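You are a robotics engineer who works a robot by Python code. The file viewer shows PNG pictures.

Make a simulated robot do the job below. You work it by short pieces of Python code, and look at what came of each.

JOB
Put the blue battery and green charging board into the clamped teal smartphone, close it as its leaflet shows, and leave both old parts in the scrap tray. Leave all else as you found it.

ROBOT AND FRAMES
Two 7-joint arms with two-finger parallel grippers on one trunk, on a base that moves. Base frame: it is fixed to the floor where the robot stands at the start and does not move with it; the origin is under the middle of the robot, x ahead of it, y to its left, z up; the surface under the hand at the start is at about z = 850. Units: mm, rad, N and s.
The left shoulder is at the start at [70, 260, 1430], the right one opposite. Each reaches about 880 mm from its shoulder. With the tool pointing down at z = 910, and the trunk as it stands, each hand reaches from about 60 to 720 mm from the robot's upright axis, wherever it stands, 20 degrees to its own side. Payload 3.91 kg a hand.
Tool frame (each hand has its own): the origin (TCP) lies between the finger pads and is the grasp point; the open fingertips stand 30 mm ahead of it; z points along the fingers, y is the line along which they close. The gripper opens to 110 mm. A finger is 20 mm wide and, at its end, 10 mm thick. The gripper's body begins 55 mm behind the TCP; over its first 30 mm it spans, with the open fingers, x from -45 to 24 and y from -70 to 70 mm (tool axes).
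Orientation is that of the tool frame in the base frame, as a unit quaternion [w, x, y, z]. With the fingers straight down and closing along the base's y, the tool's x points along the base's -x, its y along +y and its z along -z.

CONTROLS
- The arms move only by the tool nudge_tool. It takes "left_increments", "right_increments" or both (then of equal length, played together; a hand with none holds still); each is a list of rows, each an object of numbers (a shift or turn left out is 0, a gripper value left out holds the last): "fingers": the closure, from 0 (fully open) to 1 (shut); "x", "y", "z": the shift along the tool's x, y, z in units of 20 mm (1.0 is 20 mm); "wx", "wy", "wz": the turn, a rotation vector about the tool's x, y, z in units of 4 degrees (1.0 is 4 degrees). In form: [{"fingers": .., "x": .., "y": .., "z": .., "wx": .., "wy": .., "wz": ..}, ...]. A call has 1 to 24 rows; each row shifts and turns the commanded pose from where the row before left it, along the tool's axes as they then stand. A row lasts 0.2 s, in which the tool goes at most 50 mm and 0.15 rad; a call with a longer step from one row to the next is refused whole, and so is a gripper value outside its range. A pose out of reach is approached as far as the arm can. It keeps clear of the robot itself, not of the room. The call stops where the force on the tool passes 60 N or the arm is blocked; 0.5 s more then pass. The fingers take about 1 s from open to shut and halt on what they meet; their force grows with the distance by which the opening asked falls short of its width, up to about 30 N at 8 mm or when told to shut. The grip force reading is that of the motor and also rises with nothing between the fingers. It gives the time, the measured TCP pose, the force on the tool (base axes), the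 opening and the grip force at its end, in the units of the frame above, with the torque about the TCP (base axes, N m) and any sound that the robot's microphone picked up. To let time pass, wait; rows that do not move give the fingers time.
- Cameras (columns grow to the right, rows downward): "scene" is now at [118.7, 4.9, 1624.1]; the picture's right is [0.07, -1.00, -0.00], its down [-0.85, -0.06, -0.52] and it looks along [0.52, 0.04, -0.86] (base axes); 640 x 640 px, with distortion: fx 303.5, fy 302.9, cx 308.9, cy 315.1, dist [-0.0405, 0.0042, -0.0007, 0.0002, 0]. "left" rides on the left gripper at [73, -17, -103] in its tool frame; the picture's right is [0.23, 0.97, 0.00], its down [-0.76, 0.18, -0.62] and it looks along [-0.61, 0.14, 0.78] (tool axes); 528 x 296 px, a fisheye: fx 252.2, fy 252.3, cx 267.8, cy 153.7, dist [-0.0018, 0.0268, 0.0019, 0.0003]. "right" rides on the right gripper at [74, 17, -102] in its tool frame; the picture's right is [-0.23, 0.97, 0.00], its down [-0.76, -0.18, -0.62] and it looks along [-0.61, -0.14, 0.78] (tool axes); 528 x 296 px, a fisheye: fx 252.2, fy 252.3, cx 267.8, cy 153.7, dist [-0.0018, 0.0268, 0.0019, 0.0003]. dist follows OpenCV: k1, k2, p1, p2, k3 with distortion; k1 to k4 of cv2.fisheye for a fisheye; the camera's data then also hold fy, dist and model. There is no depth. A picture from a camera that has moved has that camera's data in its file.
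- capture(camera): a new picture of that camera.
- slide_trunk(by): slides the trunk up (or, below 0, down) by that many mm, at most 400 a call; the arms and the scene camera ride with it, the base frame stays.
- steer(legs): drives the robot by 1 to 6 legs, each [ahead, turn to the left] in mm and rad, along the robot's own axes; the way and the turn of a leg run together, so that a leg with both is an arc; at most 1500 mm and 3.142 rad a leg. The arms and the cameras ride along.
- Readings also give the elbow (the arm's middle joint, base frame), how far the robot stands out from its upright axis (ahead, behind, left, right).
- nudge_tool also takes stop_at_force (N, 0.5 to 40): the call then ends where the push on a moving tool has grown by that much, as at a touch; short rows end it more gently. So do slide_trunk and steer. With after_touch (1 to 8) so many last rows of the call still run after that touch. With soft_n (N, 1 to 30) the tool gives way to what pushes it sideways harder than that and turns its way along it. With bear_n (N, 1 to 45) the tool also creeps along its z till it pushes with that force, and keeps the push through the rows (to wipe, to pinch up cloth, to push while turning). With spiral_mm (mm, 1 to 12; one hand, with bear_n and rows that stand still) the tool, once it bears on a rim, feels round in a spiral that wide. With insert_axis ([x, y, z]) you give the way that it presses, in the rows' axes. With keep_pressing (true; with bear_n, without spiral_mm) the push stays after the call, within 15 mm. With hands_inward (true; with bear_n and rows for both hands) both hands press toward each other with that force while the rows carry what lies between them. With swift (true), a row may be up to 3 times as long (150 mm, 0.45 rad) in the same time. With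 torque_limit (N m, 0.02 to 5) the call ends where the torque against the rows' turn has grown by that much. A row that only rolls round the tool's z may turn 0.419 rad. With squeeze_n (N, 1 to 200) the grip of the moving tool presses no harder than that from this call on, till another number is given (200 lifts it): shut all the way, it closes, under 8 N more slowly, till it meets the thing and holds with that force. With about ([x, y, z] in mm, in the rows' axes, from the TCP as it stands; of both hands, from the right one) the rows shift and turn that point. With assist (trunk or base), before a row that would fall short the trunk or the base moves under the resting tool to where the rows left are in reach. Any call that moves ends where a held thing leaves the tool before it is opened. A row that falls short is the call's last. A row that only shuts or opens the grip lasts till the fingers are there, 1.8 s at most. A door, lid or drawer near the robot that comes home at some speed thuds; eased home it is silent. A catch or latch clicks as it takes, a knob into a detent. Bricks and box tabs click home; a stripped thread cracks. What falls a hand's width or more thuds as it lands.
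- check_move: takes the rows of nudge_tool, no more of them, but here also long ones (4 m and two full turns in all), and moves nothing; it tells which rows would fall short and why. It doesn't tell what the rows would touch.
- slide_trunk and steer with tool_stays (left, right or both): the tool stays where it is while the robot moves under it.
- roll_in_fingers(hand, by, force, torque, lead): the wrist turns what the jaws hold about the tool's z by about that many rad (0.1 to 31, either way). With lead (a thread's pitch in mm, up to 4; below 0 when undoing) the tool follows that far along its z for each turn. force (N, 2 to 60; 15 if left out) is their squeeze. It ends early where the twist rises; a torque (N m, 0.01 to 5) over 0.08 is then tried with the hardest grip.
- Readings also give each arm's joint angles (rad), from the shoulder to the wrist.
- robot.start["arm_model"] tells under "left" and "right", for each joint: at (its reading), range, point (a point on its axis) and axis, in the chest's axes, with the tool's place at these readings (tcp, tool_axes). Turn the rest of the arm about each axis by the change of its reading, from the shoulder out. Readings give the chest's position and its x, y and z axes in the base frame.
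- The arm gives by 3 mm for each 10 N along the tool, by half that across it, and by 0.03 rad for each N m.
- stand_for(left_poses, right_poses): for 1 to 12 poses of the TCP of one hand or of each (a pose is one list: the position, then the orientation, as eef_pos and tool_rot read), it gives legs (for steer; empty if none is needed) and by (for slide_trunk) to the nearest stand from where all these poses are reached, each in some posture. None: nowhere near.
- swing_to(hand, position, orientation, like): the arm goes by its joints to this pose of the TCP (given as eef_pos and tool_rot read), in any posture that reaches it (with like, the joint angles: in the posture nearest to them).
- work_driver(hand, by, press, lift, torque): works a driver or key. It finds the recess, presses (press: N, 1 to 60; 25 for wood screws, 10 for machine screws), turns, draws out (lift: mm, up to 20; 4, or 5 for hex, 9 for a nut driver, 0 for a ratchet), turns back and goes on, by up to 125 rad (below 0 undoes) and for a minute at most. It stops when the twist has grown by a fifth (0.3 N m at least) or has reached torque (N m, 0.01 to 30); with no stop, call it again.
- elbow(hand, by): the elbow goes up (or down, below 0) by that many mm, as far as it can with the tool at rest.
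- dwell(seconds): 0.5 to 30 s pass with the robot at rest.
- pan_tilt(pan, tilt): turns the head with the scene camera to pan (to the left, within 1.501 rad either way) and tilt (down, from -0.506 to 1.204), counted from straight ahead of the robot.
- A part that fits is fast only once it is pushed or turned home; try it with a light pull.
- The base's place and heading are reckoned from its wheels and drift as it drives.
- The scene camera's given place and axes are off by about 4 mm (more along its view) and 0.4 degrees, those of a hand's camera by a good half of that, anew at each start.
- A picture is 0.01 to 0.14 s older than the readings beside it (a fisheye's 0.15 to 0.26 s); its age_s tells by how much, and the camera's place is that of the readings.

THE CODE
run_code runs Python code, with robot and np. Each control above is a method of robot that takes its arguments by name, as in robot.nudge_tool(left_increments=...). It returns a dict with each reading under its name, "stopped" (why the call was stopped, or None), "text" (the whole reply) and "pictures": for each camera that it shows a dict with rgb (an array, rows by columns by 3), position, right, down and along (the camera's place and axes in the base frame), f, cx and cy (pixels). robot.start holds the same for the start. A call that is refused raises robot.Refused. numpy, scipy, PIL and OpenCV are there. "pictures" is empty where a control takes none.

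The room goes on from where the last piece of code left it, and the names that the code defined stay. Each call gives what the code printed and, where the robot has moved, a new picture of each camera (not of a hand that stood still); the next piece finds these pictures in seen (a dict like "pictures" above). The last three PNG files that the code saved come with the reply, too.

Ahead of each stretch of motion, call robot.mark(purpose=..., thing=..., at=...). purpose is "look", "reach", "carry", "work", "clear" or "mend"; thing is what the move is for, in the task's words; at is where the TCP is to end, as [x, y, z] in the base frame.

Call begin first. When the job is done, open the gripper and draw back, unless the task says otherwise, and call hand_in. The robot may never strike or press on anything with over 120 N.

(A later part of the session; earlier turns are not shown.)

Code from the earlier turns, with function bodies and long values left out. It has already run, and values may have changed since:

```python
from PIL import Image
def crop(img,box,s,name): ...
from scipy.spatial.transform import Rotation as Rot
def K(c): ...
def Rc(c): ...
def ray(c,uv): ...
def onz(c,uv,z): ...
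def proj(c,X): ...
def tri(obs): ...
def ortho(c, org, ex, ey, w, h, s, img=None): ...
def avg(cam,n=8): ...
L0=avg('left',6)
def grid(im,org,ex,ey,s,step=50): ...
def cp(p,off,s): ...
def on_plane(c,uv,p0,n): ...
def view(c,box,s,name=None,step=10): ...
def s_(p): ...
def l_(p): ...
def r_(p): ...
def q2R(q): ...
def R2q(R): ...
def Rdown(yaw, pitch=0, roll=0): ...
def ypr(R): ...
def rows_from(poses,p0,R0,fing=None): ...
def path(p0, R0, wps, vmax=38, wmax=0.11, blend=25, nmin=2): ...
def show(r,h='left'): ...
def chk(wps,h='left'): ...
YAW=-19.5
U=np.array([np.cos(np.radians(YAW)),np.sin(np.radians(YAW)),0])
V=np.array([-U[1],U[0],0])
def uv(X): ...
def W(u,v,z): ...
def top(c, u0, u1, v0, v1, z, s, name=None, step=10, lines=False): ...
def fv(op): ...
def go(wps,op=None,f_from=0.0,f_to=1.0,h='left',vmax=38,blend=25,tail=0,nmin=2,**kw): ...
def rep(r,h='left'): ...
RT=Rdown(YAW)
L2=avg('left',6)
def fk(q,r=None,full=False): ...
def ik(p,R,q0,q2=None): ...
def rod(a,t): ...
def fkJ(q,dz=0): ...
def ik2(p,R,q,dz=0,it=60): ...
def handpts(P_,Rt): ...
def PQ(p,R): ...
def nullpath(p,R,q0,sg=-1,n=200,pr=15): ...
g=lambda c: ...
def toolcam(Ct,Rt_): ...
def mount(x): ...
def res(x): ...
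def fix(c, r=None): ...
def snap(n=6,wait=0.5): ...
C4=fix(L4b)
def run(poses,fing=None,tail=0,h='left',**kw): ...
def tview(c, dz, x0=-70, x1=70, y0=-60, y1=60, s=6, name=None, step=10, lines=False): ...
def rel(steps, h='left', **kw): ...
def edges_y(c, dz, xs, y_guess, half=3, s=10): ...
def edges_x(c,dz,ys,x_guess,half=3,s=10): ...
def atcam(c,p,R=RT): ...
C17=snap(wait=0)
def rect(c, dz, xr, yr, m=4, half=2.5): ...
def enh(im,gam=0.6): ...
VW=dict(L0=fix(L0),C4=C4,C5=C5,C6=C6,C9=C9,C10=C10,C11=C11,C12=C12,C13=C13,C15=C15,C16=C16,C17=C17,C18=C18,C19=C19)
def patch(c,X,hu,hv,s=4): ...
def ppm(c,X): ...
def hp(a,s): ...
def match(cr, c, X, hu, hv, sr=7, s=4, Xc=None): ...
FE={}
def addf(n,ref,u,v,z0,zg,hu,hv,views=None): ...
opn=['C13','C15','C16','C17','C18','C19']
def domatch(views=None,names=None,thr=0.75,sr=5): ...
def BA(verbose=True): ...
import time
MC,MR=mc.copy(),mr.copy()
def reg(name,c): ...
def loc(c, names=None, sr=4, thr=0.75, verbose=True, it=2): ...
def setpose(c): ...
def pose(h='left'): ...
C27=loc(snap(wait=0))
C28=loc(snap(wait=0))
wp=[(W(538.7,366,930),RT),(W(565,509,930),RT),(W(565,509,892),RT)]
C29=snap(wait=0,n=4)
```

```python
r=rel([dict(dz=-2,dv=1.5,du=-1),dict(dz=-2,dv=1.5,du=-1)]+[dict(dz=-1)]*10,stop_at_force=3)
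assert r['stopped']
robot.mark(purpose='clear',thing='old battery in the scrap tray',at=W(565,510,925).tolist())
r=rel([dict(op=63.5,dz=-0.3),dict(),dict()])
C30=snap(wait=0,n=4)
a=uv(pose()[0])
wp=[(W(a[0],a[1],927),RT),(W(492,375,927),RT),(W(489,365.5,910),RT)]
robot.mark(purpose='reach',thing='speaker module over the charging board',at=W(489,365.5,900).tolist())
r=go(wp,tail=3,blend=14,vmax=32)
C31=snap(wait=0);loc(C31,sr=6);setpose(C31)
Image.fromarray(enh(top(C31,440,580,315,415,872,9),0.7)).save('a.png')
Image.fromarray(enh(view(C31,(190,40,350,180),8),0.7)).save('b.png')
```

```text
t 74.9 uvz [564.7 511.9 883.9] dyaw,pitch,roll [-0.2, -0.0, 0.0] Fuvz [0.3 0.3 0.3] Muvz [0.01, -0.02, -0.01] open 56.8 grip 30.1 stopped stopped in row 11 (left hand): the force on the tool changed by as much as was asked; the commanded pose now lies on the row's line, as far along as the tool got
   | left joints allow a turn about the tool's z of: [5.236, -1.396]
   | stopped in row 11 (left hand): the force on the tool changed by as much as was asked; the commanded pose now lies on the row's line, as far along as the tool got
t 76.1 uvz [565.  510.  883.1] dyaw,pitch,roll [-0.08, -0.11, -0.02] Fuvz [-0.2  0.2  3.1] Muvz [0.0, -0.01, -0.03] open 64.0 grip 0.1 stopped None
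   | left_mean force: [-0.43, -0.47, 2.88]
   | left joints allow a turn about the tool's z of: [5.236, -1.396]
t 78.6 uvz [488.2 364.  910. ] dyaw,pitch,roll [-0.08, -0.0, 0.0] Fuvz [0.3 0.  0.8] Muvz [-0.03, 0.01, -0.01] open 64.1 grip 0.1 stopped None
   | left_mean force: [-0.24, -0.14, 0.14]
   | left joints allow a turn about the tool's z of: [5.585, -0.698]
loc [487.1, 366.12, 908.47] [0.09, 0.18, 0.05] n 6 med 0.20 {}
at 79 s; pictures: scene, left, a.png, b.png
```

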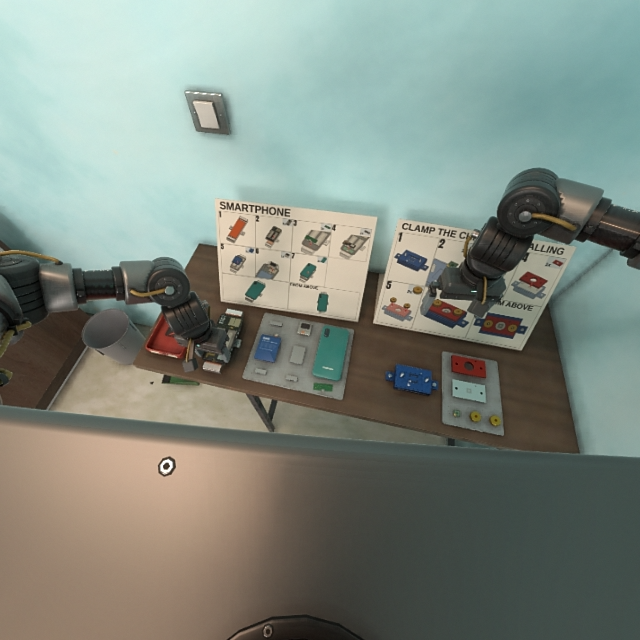

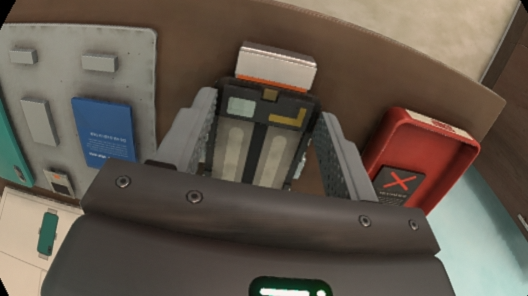

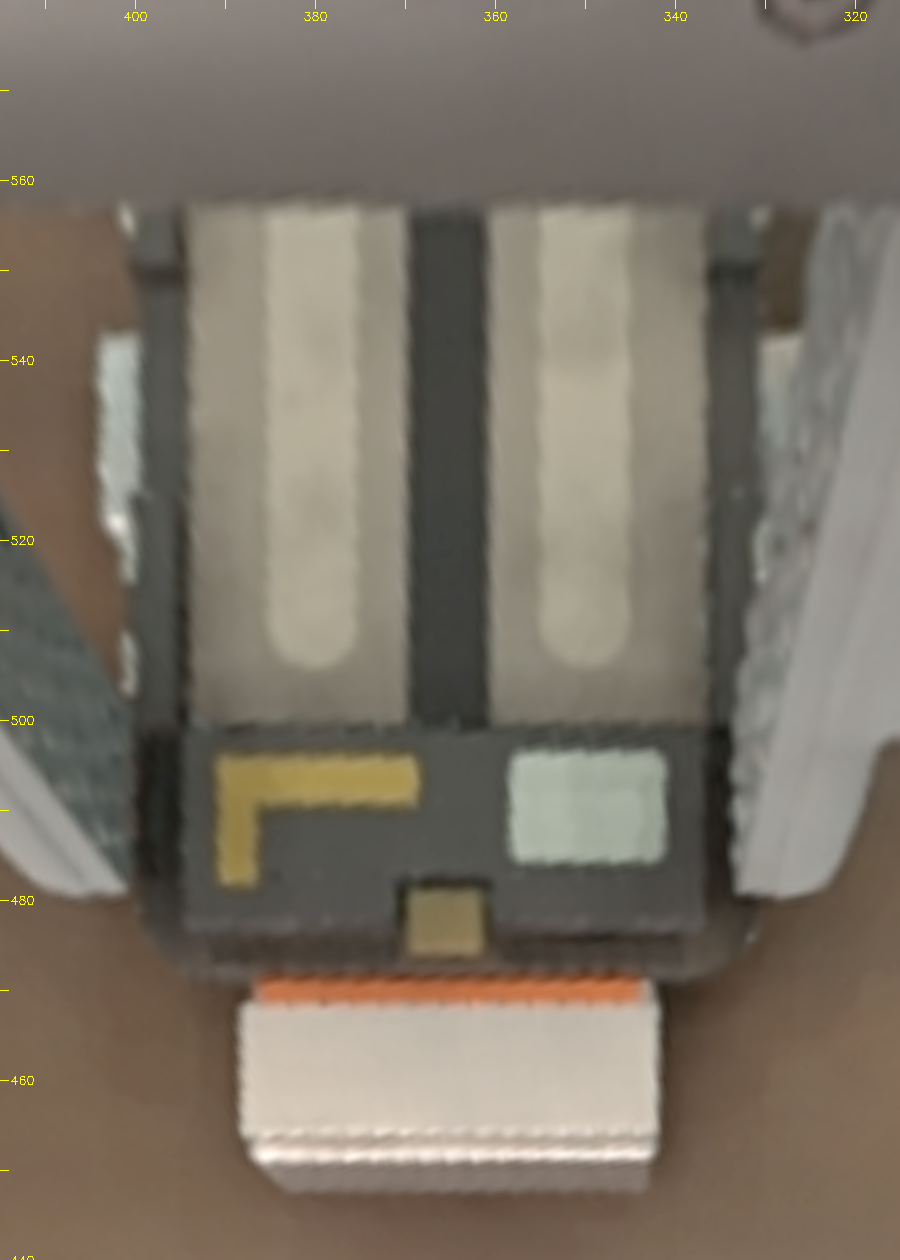

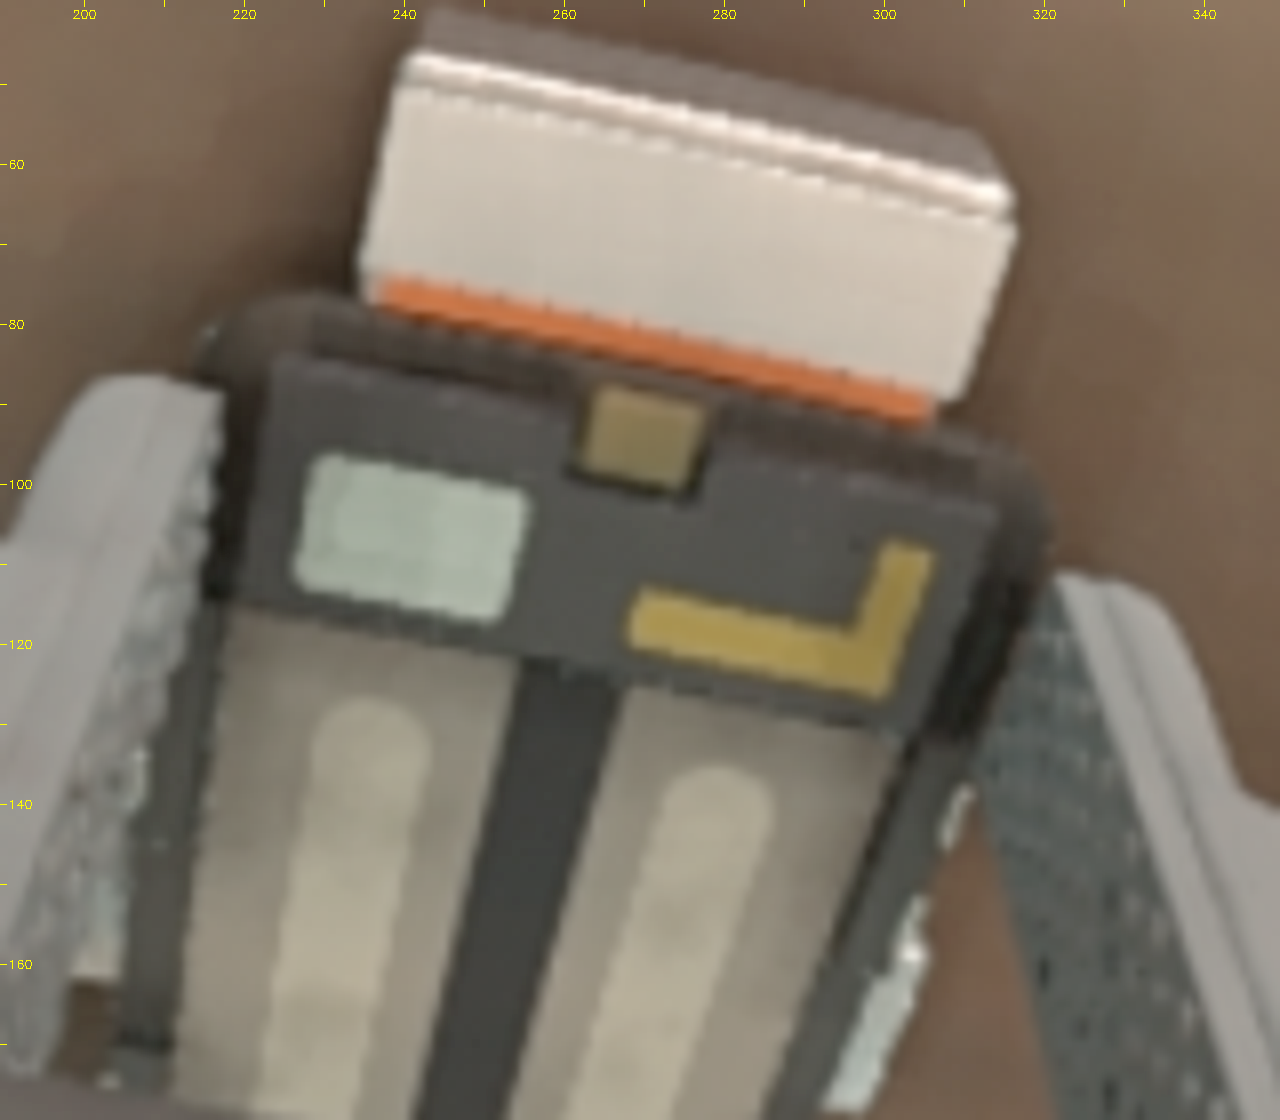

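```python
r=rel([dict(du=0.4,dv=-0.2,dz=-2),dict(dz=-2)]+[dict(dz=-0.8)]*12,stop_at_force=3)
C32=snap();loc(C32);setpose(C32)
Image.fromarray(enh(tview(C32,-1,-40,60,-50,50,10),0.7)).save('a.png')
Image.fromarray(ortho(C31,W(470,565,878),-V,[0,0,-1],112,34,8)).save('b.png')
Image.fromarray(enh(top(C31,440,600,110,330,850.5,6),0.9)).save('c.png')
```

```text
t 81.0 uvz [488.9 365.7 901.4] dyaw,pitch,roll [-0.08, -0.0, 0.0] Fuvz [-0.5 -0.7 -0.2] Muvz [-0.0, 0.01, -0.03] open 64.1 grip 0.0 stopped stopped in row 9 (left hand): the force on the tool changed by as much as was asked; the commanded pose now lies on the row's line, as far along as the tool got
   | left joints allow a turn about the tool's z of: [5.585, -0.698]
   | stopped in row 9 (left hand): the force on the tool changed by as much as was asked; the commanded pose now lies on the row's line, as far along as the tool got
t 81.5 uvz [489.  365.6 901.4] dyaw,pitch,roll [-0.08, -0.0, 0.0] Fuvz [ 0.6 -0.4 -0.3] Muvz [0.01, 0.04, 0.02] open 64.1 grip 0.1 stopped None
   | left_mean force: [-0.89, 0.16, 0.49]
loc [487.78, 366.7, 900.95] [0.09, 0.08, 0.03] n 4 med 0.23 {}
at 82 s; pictures: scene, left, a.png, b.png, c.png
```

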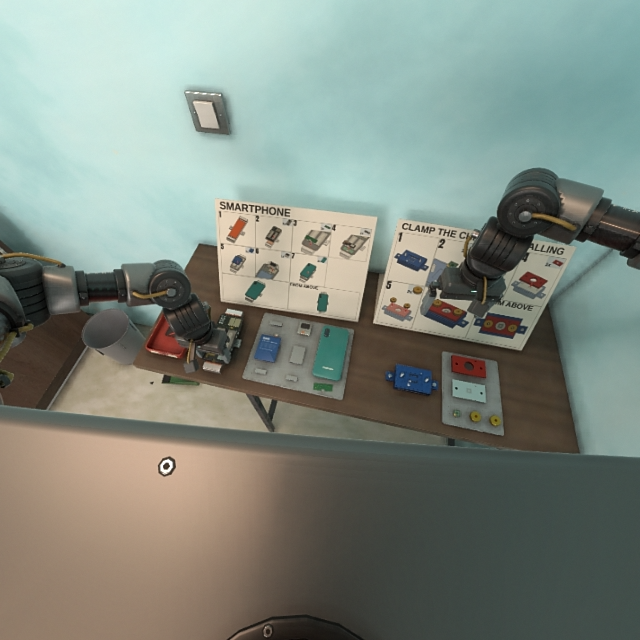

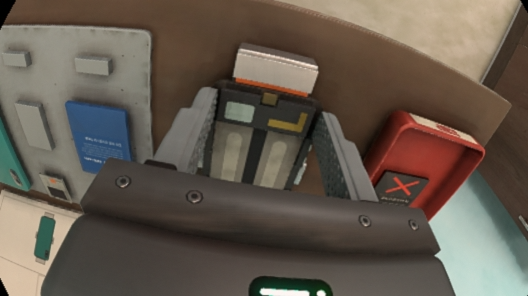

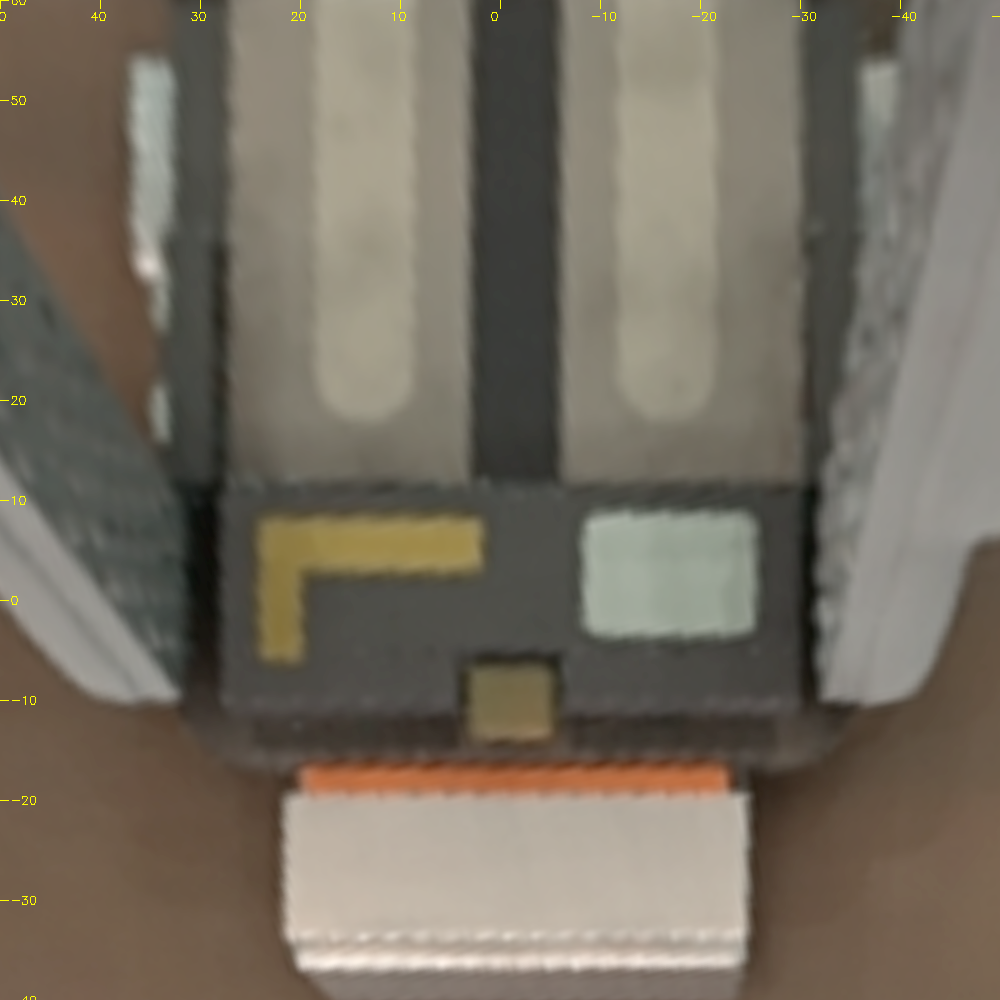

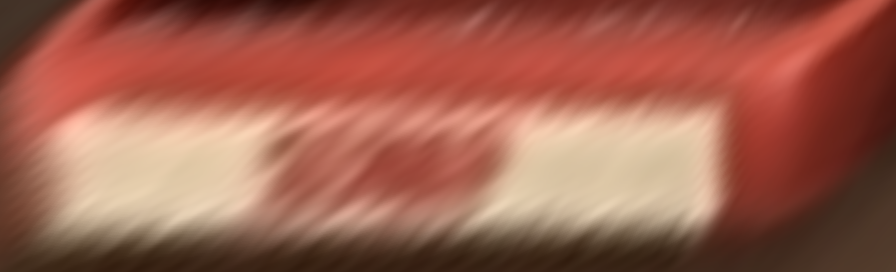

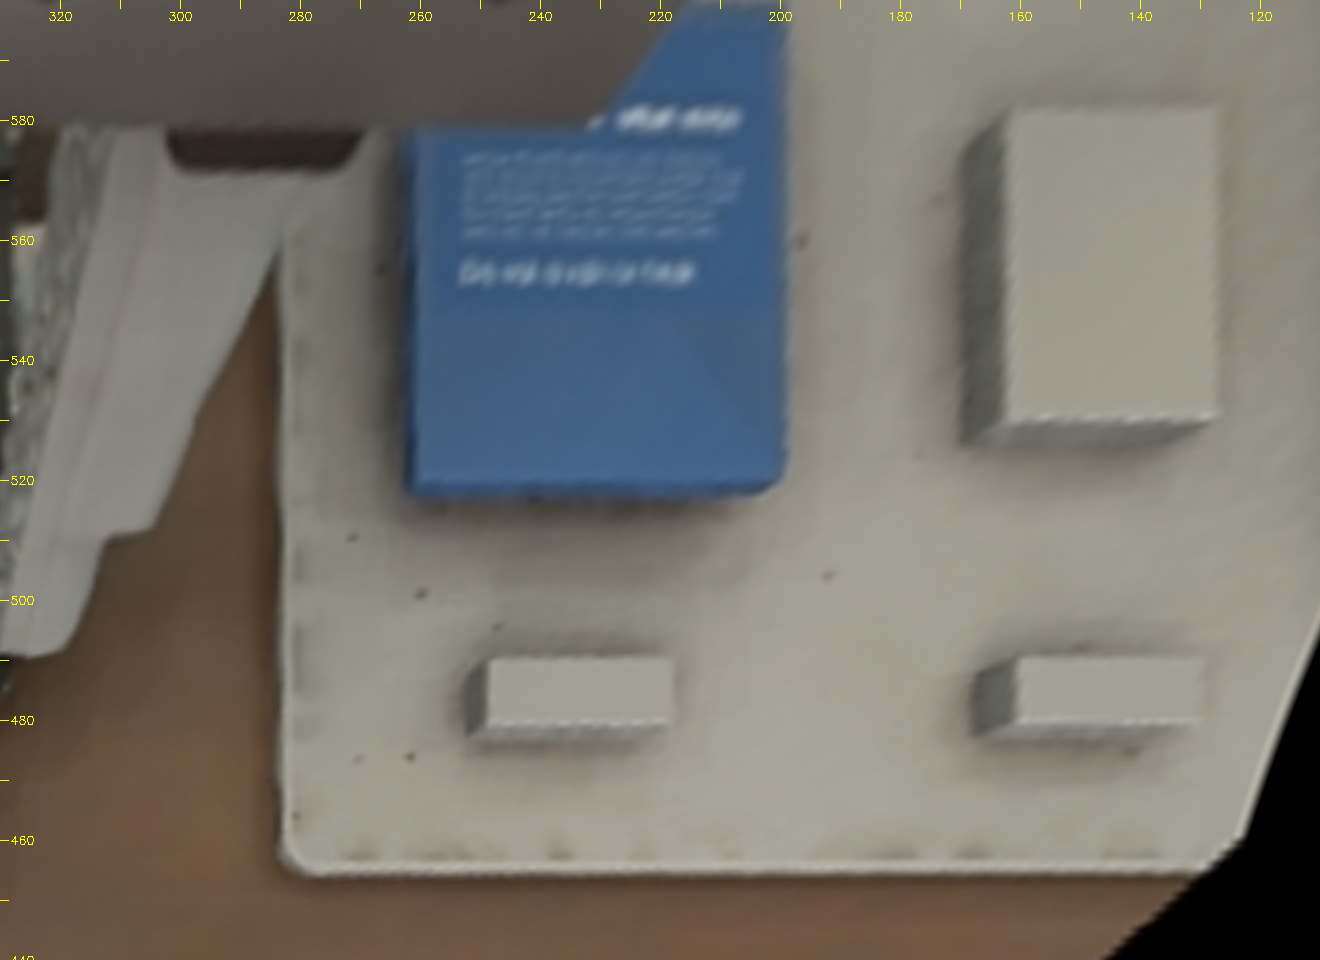

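```python
r=rel([dict(dv=-0.7,op=60),dict(op=0),dict(),dict()])
C33=snap(wait=0);loc(C33);SP_HOME=C33
robot.mark(purpose='work',thing='speaker module: pull it off',at=W(487.8,365.7,911).tolist())
r=rel([dict(dz=0.8)]*5+[dict(dz=1.2)]*4+[dict(dz=2),dict(),dict(),dict()],stop_at_force=25)
C34=loc(snap(wait=0));setpose(C34)
Image.fromarray(enh(np.hstack([tview(c,-1,-40,60,-50,50,7.5) for c in (C33,C34)]),0.7)).save('a.png')
```

```text
t 82.9 uvz [489.  365.5 901.4] dyaw,pitch,roll [0.05, -0.02, 0.11] Fuvz [ 0.5 -0.1  1.4] Muvz [0.03, -0.02, 0.02] open 57.1 grip 29.5 stopped None
   | left_mean force: [0.32, 0.09, 0.77]
   | left joints allow a turn about the tool's z of: [5.585, -0.698]
   | heard: pop
loc [488.08, 366.69, 901.06] [-0.05, 0.05, 0.07] n 5 med 0.28 {}
t 85.7 uvz [489.9 365.3 912.1] dyaw,pitch,roll [-0.2, -0.13, 0.09] Fuvz [-0.3  0.8  0.2] Muvz [0.01, -0.03, 0.03] open 57.1 grip 30.0 stopped None
   | left_mean force: [-0.35, 0.07, -0.18]
   | left joints allow a turn about the tool's z of: [5.585, -0.698]
loc [489.27, 366.49, 910.86] [0.04, 0.09, 0.01] n 5 med 0.22 {}
at 86 s; pictures: scene, left, a.png
```

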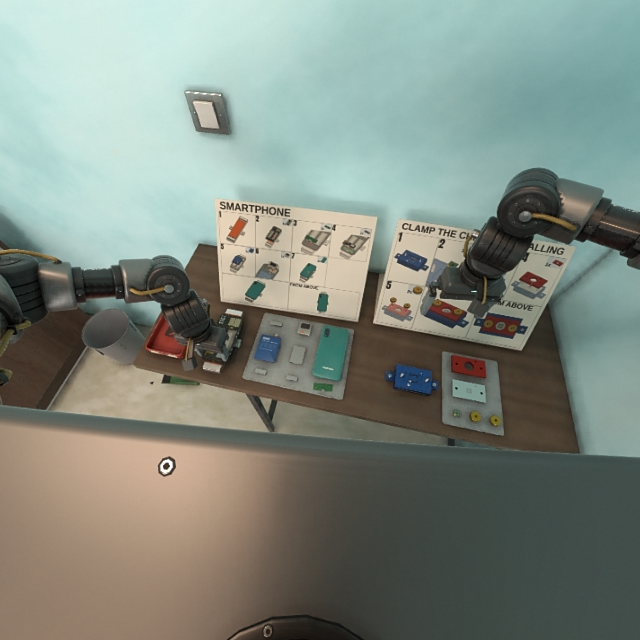

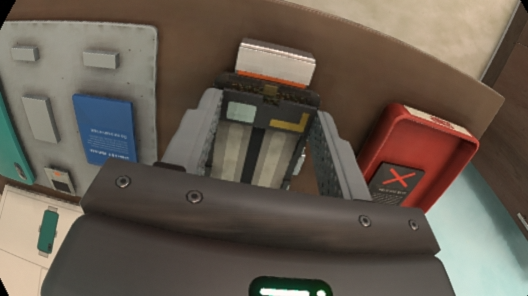

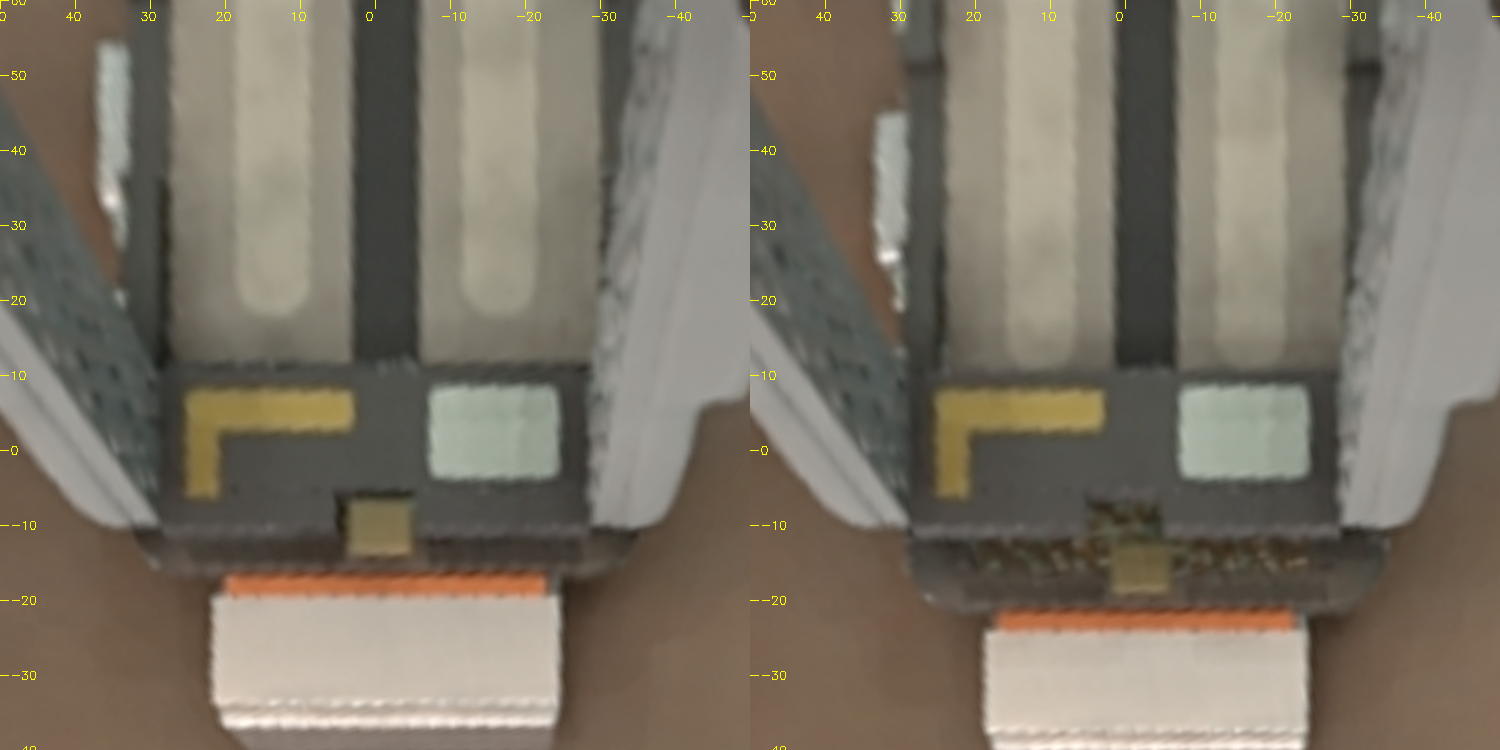

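```python
SP_HOME=C32
wp=[(W(489,364,920),RT),(W(481.5,250,920),RT),(W(481.2,237.5,897),RT)]
chk(wp)
robot.mark(purpose='carry',thing='speaker module to a rest on the mat',at=W(481.2,237.5,889).tolist())
r=go(wp,tail=3,blend=10,vmax=32)
C35=loc(snap(wait=0),sr=6);setpose(C35)
top(C35,440,580,30,300,850.5,5.5,'a.png')
Image.fromarray(enh(top(C35,455,560,310,410,868,9),0.7)).save('b.png')
```

```text
every row is in reach
t 87.8 uvz [479.7 234.9 899.3] dyaw,pitch,roll [-0.2, -0.13, 0.09] Fuvz [ 0.1  0.5 -0.1] Muvz [0.03, 0.0, 0.0] open 57.1 grip 30.1 stopped None
   | left_mean force: [-0.41, 0.04, -0.46]
   | left joints allow a turn about the tool's z of: [5.934, -0.349]
loc [477.79, 234.09, 898.81] [-0.24, -0.26, 0.15] n 3 med 0.29 {'mc0': 1.6}
at 88 s; pictures: scene, left, a.png, b.png
```

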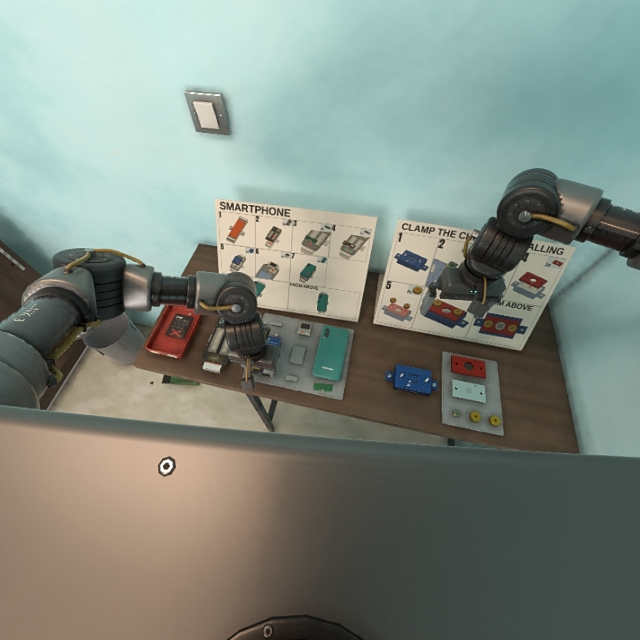

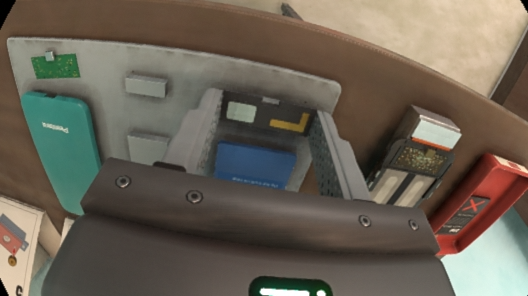

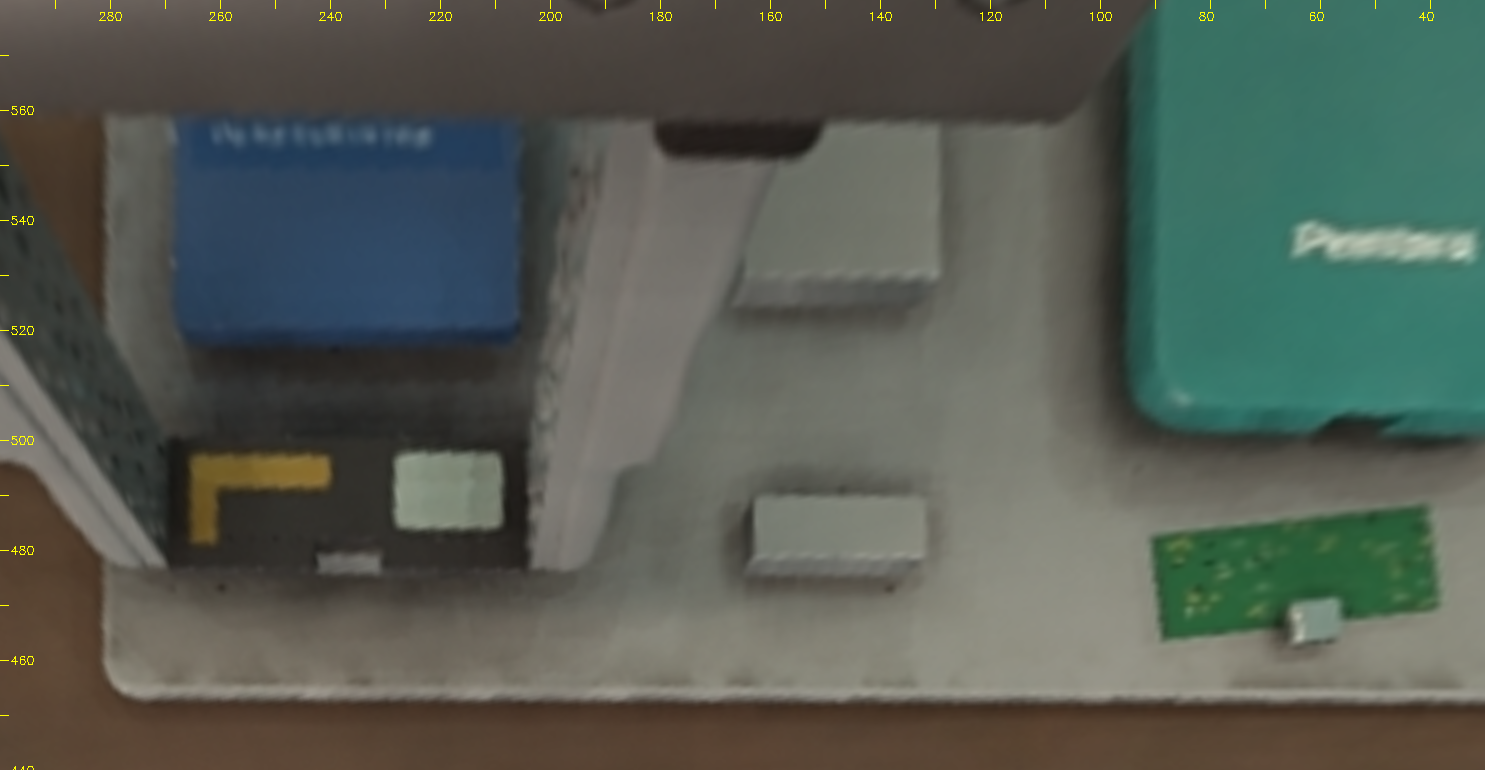

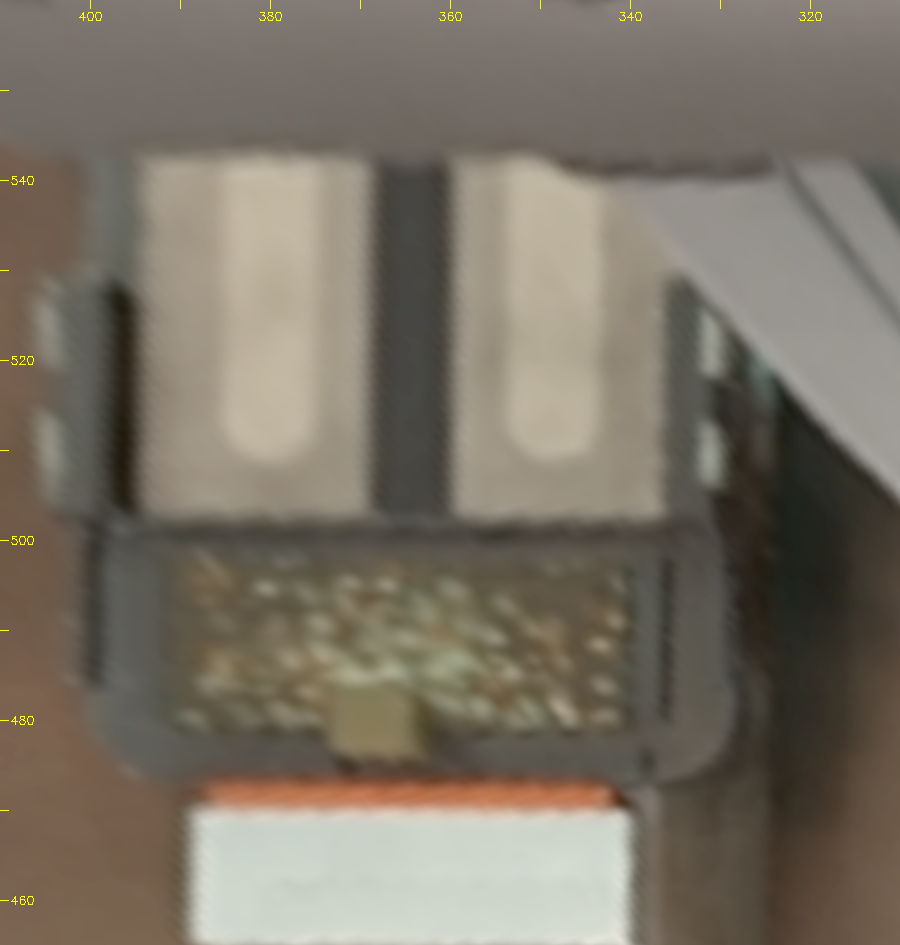

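```python
Bm=np.array([U,V,[0,0,1.]])
kk=np.array(L0['dist'],float);fxy=np.array([L0['f'],L0['fy']]);cxy=np.array([L0['cx'],L0['cy']])
def projY(Y):
    r=np.hypot(Y[:,0],Y[:,1]);th=np.arctan2(r,Y[:,2]);td=th*(1+kk[0]*th**2+kk[1]*th**4+kk[2]*th**6+kk[3]*th**8)
    return Y[:,:2]*(td/np.maximum(r,1e-9))[:,None]*fxy+cxy
def setcam(c,p,R): c['p']=p;c['R']=R;c['position']=p+R@MC;c['right'],c['down'],c['along']=(R@MR).T
def BA2(verbose=True,iters=8):
    ks=list(VW);fs=[n for n in FE if len(FE[n]['obs'])>1];nv=len(ks);nf=len(fs)
    O=[(ks.index(k),j,px) for j,n in enumerate(fs) for k,px in FE[n]['obs'].items()]
    vi=np.array([o[0] for o in O]);fi=np.array([o[1] for o in O]);px=np.array([o[2] for o in O])
    P0=np.array([VW[k]['p0'] for k in ks]);R0s=np.array([VW[k]['R0'] for k in ks])
    xv=np.array([np.r_[VW[k]['p']-VW[k]['p0'],Rot.from_matrix(VW[k]['R']@VW[k]['R0'].T).as_rotvec()*300] for k in ks]);X=np.array([FE[n]['X'] for n in fs])
    zg=np.array([FE[n]['zg'] for n in fs]);zs=np.array([FE[n].get('zs',3.) for n in fs])
    def f(xv,X):
        R=Rot.from_rotvec(xv[:,3:]/300).as_matrix()@R0s;C=P0+xv[:,:3]+R@MC;Rcam=R@MR
        return projY(np.einsum('ni,nij->nj',(X@Bm)[fi]-C[vi],Rcam[vi]))-px
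    sv=np.array([[.9,.9,.9,.9,.9,.9] if k!='L0' else [4]*6 for k in ks]);N=6*nv+3*nf;n=len(O)
    for it in range(iters):
        e=f(xv,X);J=np.zeros((n,2,N))
        for a in range(6):
            d=xv.copy();d[:,a]+=1e-3;J[np.arange(n),:,6*vi+a]=(f(d,X)-e)/1e-3
        for a in range(3):
            d=X.copy();d[:,a]+=1e-3;J[np.arange(n),:,6*nv+3*fi+a]=(f(xv,d)-e)/1e-3
        w=1/0.2/np.sqrt(1+(np.linalg.norm(e,axis=1)/0.4)**2);Jw=(J*w[:,None,None]).reshape(-1,N);ew=(e*w[:,None]).ravel()
        D=np.r_[1/sv.ravel()**2,np.c_[np.full(nf,1e-6),np.full(nf,1e-6),1/zs**2].ravel()];x0=np.r_[xv.ravel(),np.c_[np.zeros((nf,2)),X[:,2]-zg].ravel()]
        dx=-np.linalg.solve(Jw.T@Jw+np.diag(D),Jw.T@ew+D*x0);xv=xv+dx[:6*nv].reshape(-1,6);X=X+dx[6*nv:].reshape(-1,3)
    e=np.linalg.norm(f(xv,X),axis=1)
    for i,k in enumerate(ks): setcam(VW[k],P0[i]+xv[i,:3],Rot.from_rotvec(xv[i,3:]/300).as_matrix()@R0s[i])
    for j,nm in enumerate(fs): FE[nm]['X']=X[j]
    if verbose:
        print('median px %.2f'%np.median(e))
        for i,k in enumerate(ks):
            if verbose is True or k in verbose: print(k,uv(VW[k]['p']),np.round(ypr(VW[k]['R'])-[YAW,0,0],2).tolist(),int((vi==i).sum()),'d',uv(xv[i,:3]))
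        for j,nm in enumerate(fs):
            if verbose is True or nm in verbose: print(nm,X[j],int((fi==j).sum()),{ks[vi[t]]:round(float(e[t]),1) for t in np.where((fi==j)&(e>0.7))[0]})
for i in range(20,36):
    c=globals()['C%d'%i]
    if 'g' not in c: reg('C%d'%i,c)
    VW['C%d'%i]=c;setcam(c,c['p'],c['R'])
rng_=lambda a,b:['C%d'%i for i in range(a,b+1)]
for n in ('sh_patch','sh_or'): FE[n]['views']=opn+['C20']
for n in ('ob_logo','ob_mah','ob_crush'): FE[n]['views']=opn+rng_(20,26)
for n in ('pcb','clipL','clipR','jawR'): FE[n]['views']=FE[n]['views']+rng_(20,21)+rng_(25,34)
for n in ('m3','m4'): FE[n]['X'][2]=850.5;FE[n]['gone']=False
for n in FE:
    if n[0]=='m': FE[n]['zs']=0.5
for i,(u,v) in enumerate([(473.8,261.7),(473.6,270.3),(464,280.5),(495.5,247),(474.5,141.4)]): addf('md%d'%i,'C31',u,v,850.5,850.5,2.5,2.5);FE['md%d'%i]['zs']=0.5
addf('mcorner2','C31',458,279,850.5,850.5,6,6);addf('msm1','C31',457,236.5,850.5,850.5,4,5);addf('msm2','C31',457,172,850.5,850.5,4,12)
addf('restA','C31',485,233,850.5,856.8,7,17,rng_(31,34)+['C13','C15','C16']);addf('restB','C31',485,145,850.5,856.8,7,17,rng_(31,35))
bay=rng_(29,35)
addf('tapeL','C31',509,380,872,866.5,5,7,bay);addf('tapeR','C31',509,350,872,866.5,5,7,bay)
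addf('orL','C31',470,386,872,867,3,4,rng_(25,35));addf('orR','C31',470,344,872,867,3,4,rng_(25,35))
addf('usb','C31',477.5,365.5,872,871,4,5,rng_(25,33))
addf('spL','C31',490,381,872,872,9,13,rng_(25,28)+rng_(31,32));addf('spR','C31',490.5,349.5,872,872,8,10.5,rng_(25,28)+rng_(31,32))
addf('clNL','C25',513.5,401,872,871,11,2.5,rng_(25,35));addf('clNR','C25',513.5,330.7,872,871,11,2.5,rng_(25,35))
addf('camN','C25',596,388.5,872,870.3,7.5,7.5,rng_(20,30));addf('chip','C25',589,352.5,872,870,3,8,rng_(22,27)+rng_(29,30));addf('chipL','C25',590,366,872,870,5,5,rng_(22,27)+rng_(29,30))
addf('pcb2','C25',583,385,872,868.7,4.5,11,rng_(17,30));addf('obX','C25',516,366,872,872,12,18,['C17','C26'])
t0=time.time();domatch(sr=5,thr=0.8);BA2(False);domatch(sr=2,thr=0.8);BA2();print(time.time()-t0)
```

```text
median px 0.09
L0 [472.8 398.8 995.2] [19.76, -0.14, 0.07] 14 d [-1.5  2.7  1.3]
C4 [548.1 367.5 934.2] [-0.19, -0.01, 0.29] 16 d [-0.2  0.4 -0.3]
C5 [546.3 365.3 907.7] [0.19, -0.28, -0.03] 12 d [-0.1 -0.9 -1.1]
C6 [546.  365.7 904.1] [0.15, 0.16, 0.01] 11 d [-1.2 -0.7  0.8]
C9 [546.8 365.7 915.3] [0.23, 0.16, -0.08] 13 d [-0.1  0.1  0. ]
C10 [546.8 365.1 901.8] [0.19, 0.21, -0.08] 11 d [ 0.2 -0.5 -1. ]
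C11 [546.  365.  899.8] [0.19, 0.11, 0.06] 10 d [-0.3  1.   0.2]
C12 [547.  365.3 907.6] [0.26, 0.19, 0.0] 10 d [-0.5 -0.1  0.9]
C13 [567.5  62.8 902.6] [-0.28, 0.05, 0.02] 16 d [0.9 0.4 1.1]
C15 [572.2  63.9 890.7] [-0.21, 0.03, -0.06] 14 d [-0.3 -0.6  0.1]
C16 [572.5  64.5 890.5] [-0.22, -0.01, -0.06] 14 d [-0.2 -0.7  0.2]
C17 [582.1 354.4 928.5] [0.13, 0.1, -0.16] 22 d [-0.9 -0.9 -0.5]
C18 [597.2 349.5 906.6] [0.11, 0.14, -0.19] 20 d [ 0.8 -0.9 -0.1]
C19 [596.9 350.8 902.5] [0.13, 0.12, -0.17] 19 d [-0.2  0.2 -0.8]
C20 [597.2 350.9 901.6] [0.09, 0.19, 0.03] 20 d [ 0.  -0.4  0.7]
C21 [597.  350.7 910.7] [0.11, 0.14, -0.08] 18 d [0.1 0.1 0.2]
C22 [631.1 153.9 897.8] [0.11, 0.16, -0.12] 15 d [-0.9 -0.1 -1.1]
C23 [631.2 151.7 890.7] [0.11, 0.1, -0.16] 14 d [0.2 0.5 0.3]
C24 [631.4 151.8 889.6] [0.1, 0.1, -0.12] 14 d [ 0.   1.5 -0.8]
C25 [540.3 366.3 910.8] [-0.01, -0.38, -0.18] 24 d [-0.  -0.7 -0. ]
C26 [538.9 364.6 900. ] [0.01, 0.1, -0.04] 23 d [-0.4 -0.3  0.7]
C27 [539.1 365.  899.9] [0.01, 0.03, 0.09] 18 d [ 0.5  0.4 -0.9]
C28 [538.6 365.4 911.3] [0.01, 0.03, 0.06] 16 d [ 0.2 -0.4  0.1]
C29 [566.2 507.6 892.4] [-0.01, 0.01, -0.03] 7 d [0.3 0.1 0.6]
C30 [562.6 511.2 883.6] [-0.04, 0.04, -0.04] 7 d [-0.3 -1.6  0.8]
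C31 [487.5 365.9 908.7] [0.01, 0.02, 0.09] 22 d [0.9 0.9 0.4]
C32 [488.2 366.5 901.1] [-0.01, -0.08, 0.05] 20 d [1.2 0.8 1.5]
C33 [488.3 366.3 901.1] [-0.02, -0.06, 0.08] 19 d [1.2 0.8 1.4]
C34 [489.1 366.5 911.6] [-0.04, 0.01, 0.11] 17 d [0.2 0.4 1.3]
C35 [479.7 236.1 897. ] [0.03, -0.13, 0.19] 15 d [-1.  1. -1.]
m0 [559.8 196.5 850.5] 20 {}
m1 [627.7 197.4 850.3] 23 {}
m2 [555.  266.3 850.5] 21 {}
m4 [503.3 191.4 850. ] 3 {'C35': 2.7}
m5 [510.6 271.1 850.3] 17 {}
mb0 [655.3 255.6 850.5] 10 {}
mb1 [629.1 180.8 850.4] 17 {'C25': 0.8}
mb2 [601.8 249.8 850.4] 23 {}
mcorner [662.2 281.2 850.4] 12 {'C16': 0.7}
mc0 [492.  149.3 850.5] 3 {}
mc1 [564.6 201.4 850.7] 6 {}
nb_logo [576.9 249.5 861.9] 23 {}
nb_mah [567.6 226.3 861.8] 27 {}
nb_crush [544.4 241.1 861.9] 24 {}
nb_plug [594.8 225.6 860.2] 23 {}
cov_logo [499.4 365.6 875.3] 4 {}
cov_cam [590.2 387.8 876. ] 3 {}
cov_logo2 [499.6 364.3 876.7] 3 {}
ob_logo [566.4 377.5 871.9] 7 {}
ob_mah [557.9 354.  872. ] 7 {}
ob_crush [534.5 368.9 872. ] 7 {}
sh_patch [605.6 351.  871.5] 7 {}
sh_or [584.3 353.6 871.7] 7 {}
pcb [583.7 377.7 868.9] 2 {}
clipR [565.9 330.1 869.4] 5 {}
clipL [565.5 401.1 870.5] 9 {}
jawL [642.8 388.4 867.3] 9 {}
jawR [642.5 342.1 867.2] 9 {}
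earR [561.  320.8 850.8] 14 {}
md0 [474.  261.4 850.5] 6 {}
md1 [473.7 270.1 850.4] 5 {}
md2 [464.3 280.3 850.3] 5 {}
md3 [495.6 246.7 850.5] 4 {}
md4 [474.4 141.3 850.5] 5 {}
mcorner2 [458.4 278.6 849.8] 5 {}
msm1 [457.1 236.2 850.5] 6 {}
msm2 [457.2 171.3 850. ] 5 {}
restA [481.9 238.  857.8] 4 {}
restB [482.5 151.9 856.1] 3 {}
tapeL [512.5 380.8 867.4] 4 {}
tapeR [512.7 349.9 867.1] 4 {}
orL [472.2 387.1 867.5] 9 {}
orR [472.3 343.8 867. ] 4 {}
usb [478.1 365.5 871.6] 6 {}
spL [490.5 380.9 871.9] 6 {}
spR [490.9 349.4 872. ] 6 {}
clNL [513.7 401.  870.7] 5 {'C35': 1.0}
clNR [514.  330.1 869.9] 5 {}
camN [596.4 388.4 871.2] 9 {}
chip [590.4 352.4 870.1] 8 {'C29': 0.8, 'C30': 0.8}
chipL [591.4 365.9 870. ] 8 {}
pcb2 [585.  385.3 869.2] 2 {}
obX [515.8 365.6 872.2] 2 {}
16.749239206314087
at 88 s; pictures: none, as the robot has not moved
```

```python
for n in ('spL','spR','obX','restA'): FE[n]['gone']=True
r=rel([dict(dz=-2,du=1.6,dv=1.2),dict(dz=-2)]+[dict(dz=-0.7)]*12,stop_at_force=2.5)
assert r['stopped']
C36=loc(snap(n=4))
robot.mark(purpose='clear',thing='speaker module on its rest',at=W(481,237.5,915).tolist())
r=rel([dict(dz=-0.5),dict(op=65),dict(),dict()])
C37=loc(snap(wait=0,n=4));setpose(C37)
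for c in (C32,C34,C36,C37): o=rect(c,-1,(-3.6,8.8),(-24.5,-7.3),m=2.5,half=1.8)
Image.fromarray(enh(tview(C37,-1,-40,60,-50,50,7.5),0.7)).save('a.png')
```

```text
t 90.0 uvz [482.8 237.7 891.4] dyaw,pitch,roll [-0.08, -0.25, 0.07] Fuvz [ 0.  -0.7  0.3] Muvz [0.02, 0.02, 0.03] open 57.1 grip 29.9 stopped stopped in row 9 (left hand): the force on the tool changed by as much as was asked; the commanded pose now lies on the row's line, as far along as the tool got
   | left joints allow a turn about the tool's z of: [5.934, -0.349]
   | stopped in row 9 (left hand): the force on the tool changed by as much as was asked; the commanded pose now lies on the row's line, as far along as the tool got
t 90.5 uvz [482.8 237.7 891.4] dyaw,pitch,roll [-0.08, -0.25, 0.07] Fuvz [-0.5  0.6  0.8] Muvz [-0.02, 0.0, 0.0] open 57.1 grip 29.6 stopped None
   | left_mean force: [0.02, 0.23, 0.17]
loc [482.05, 238.02, 889.75] [0.07, -0.26, 0.23] n 13 med 0.11 {}
t 91.6 uvz [482.1 237.  891.1] dyaw,pitch,roll [-0.08, -0.25, 0.07] Fuvz [ 0.2 -0.5 -0.4] Muvz [0.0, -0.01, -0.03] open 65.2 grip 0.0 stopped None
   | left_mean force: [0.11, 0.53, 0.07]
   | left joints allow a turn about the tool's z of: [5.934, -0.349]
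loc [481.18, 237.91, 889.68] [0.02, 0.07, 0.09] n 13 med 0.30 {'mb2': 1.3}
{'l': -8.28, 'r': -25.44, 'f': 8.7, 'n': -3.47, 'cu': 2.62, 'cv': -16.86, 'L': 12.17, 'Wd': 17.16} [0.18, 0.15, 1.21, 0.83]
{'l': -7.27, 'r': -24.4, 'f': 8.54, 'n': -3.65, 'cu': 2.45, 'cv': -15.84, 'L': 12.2, 'Wd': 17.13} [0.29, -0.91, 0.6, 0.78]
{'l': -7.27, 'r': -24.4, 'f': 8.54, 'n': -3.65, 'cu': 2.44, 'cv': -15.84, 'L': 12.19, 'Wd': 17.13} [0.35, -0.89, 0.66, 0.88]
{'l': -7.07, 'r': -24.23, 'f': 9.2, 'n': -2.99, 'cu': 3.11, 'cv': -15.65, 'L': 12.2, 'Wd': 17.16} [1.09, 1.05, 0.1, -0.06]
at 92 s; pictures: scene, left, a.png
```

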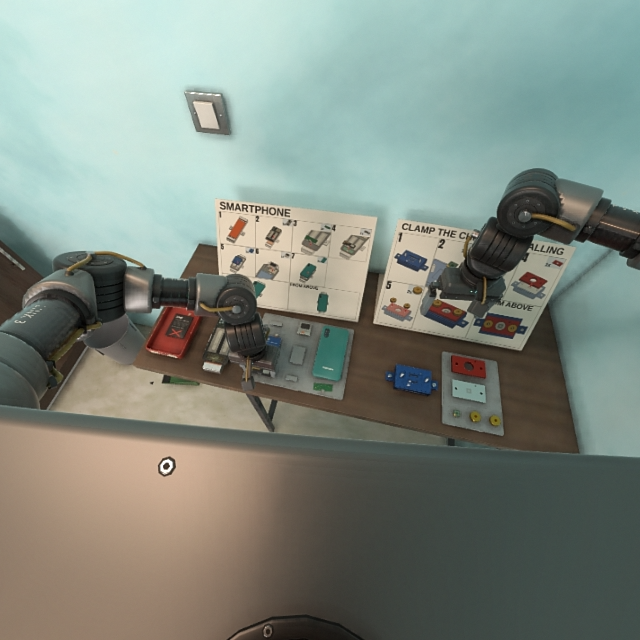

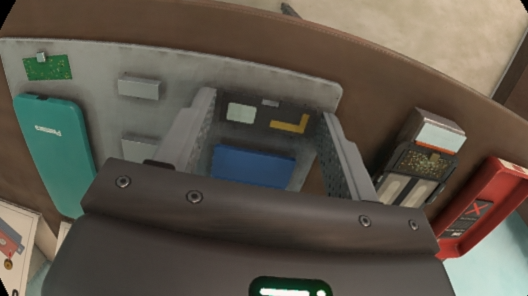

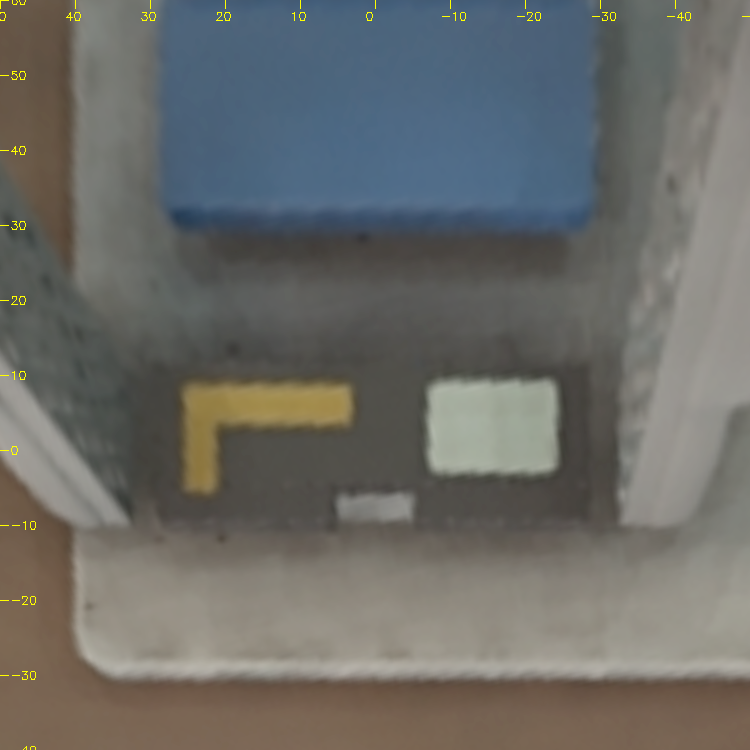

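```python
SP_REST=C37
wp=[(W(481.5,238,920),RT),(W(487.5,355,920),RT),(W(488,365.3,907),RT)]
robot.mark(purpose='reach',thing='old charging board',at=W(488,365.5,899).tolist())
r=go(wp,op=56,f_from=0.4,f_to=0.8,tail=3,blend=10,vmax=32)
FE['usb']['gone']=False
C38=loc(snap(wait=0),sr=6);setpose(C38)
Image.fromarray(enh(top(C38,455,525,320,410,869,15),0.7)).save('a.png')
Image.fromarray(enh(np.vstack([top(c,465,510,320,410,869,10) for c in (C35,C37)]),0.7)).save('b.png')
```

```text
t 93.9 uvz [489.3 364.9 907.6] dyaw,pitch,roll [-0.08, -0.09, -0.13] Fuvz [-0.3  0.1  0.7] Muvz [0.01, -0.03, 0.03] open 56.3 grip 0.2 stopped None
   | left_mean force: [0.09, 0.25, -0.41]
   | left joints allow a turn about the tool's z of: [5.585, -0.698]
loc [488.26, 365.56, 907.29] [-0.1, -0.14, -0.07] n 19 med 0.12 {'mb0': 1.0, 'mb1': 0.6}
at 94 s; pictures: scene, left, a.png, b.png
```

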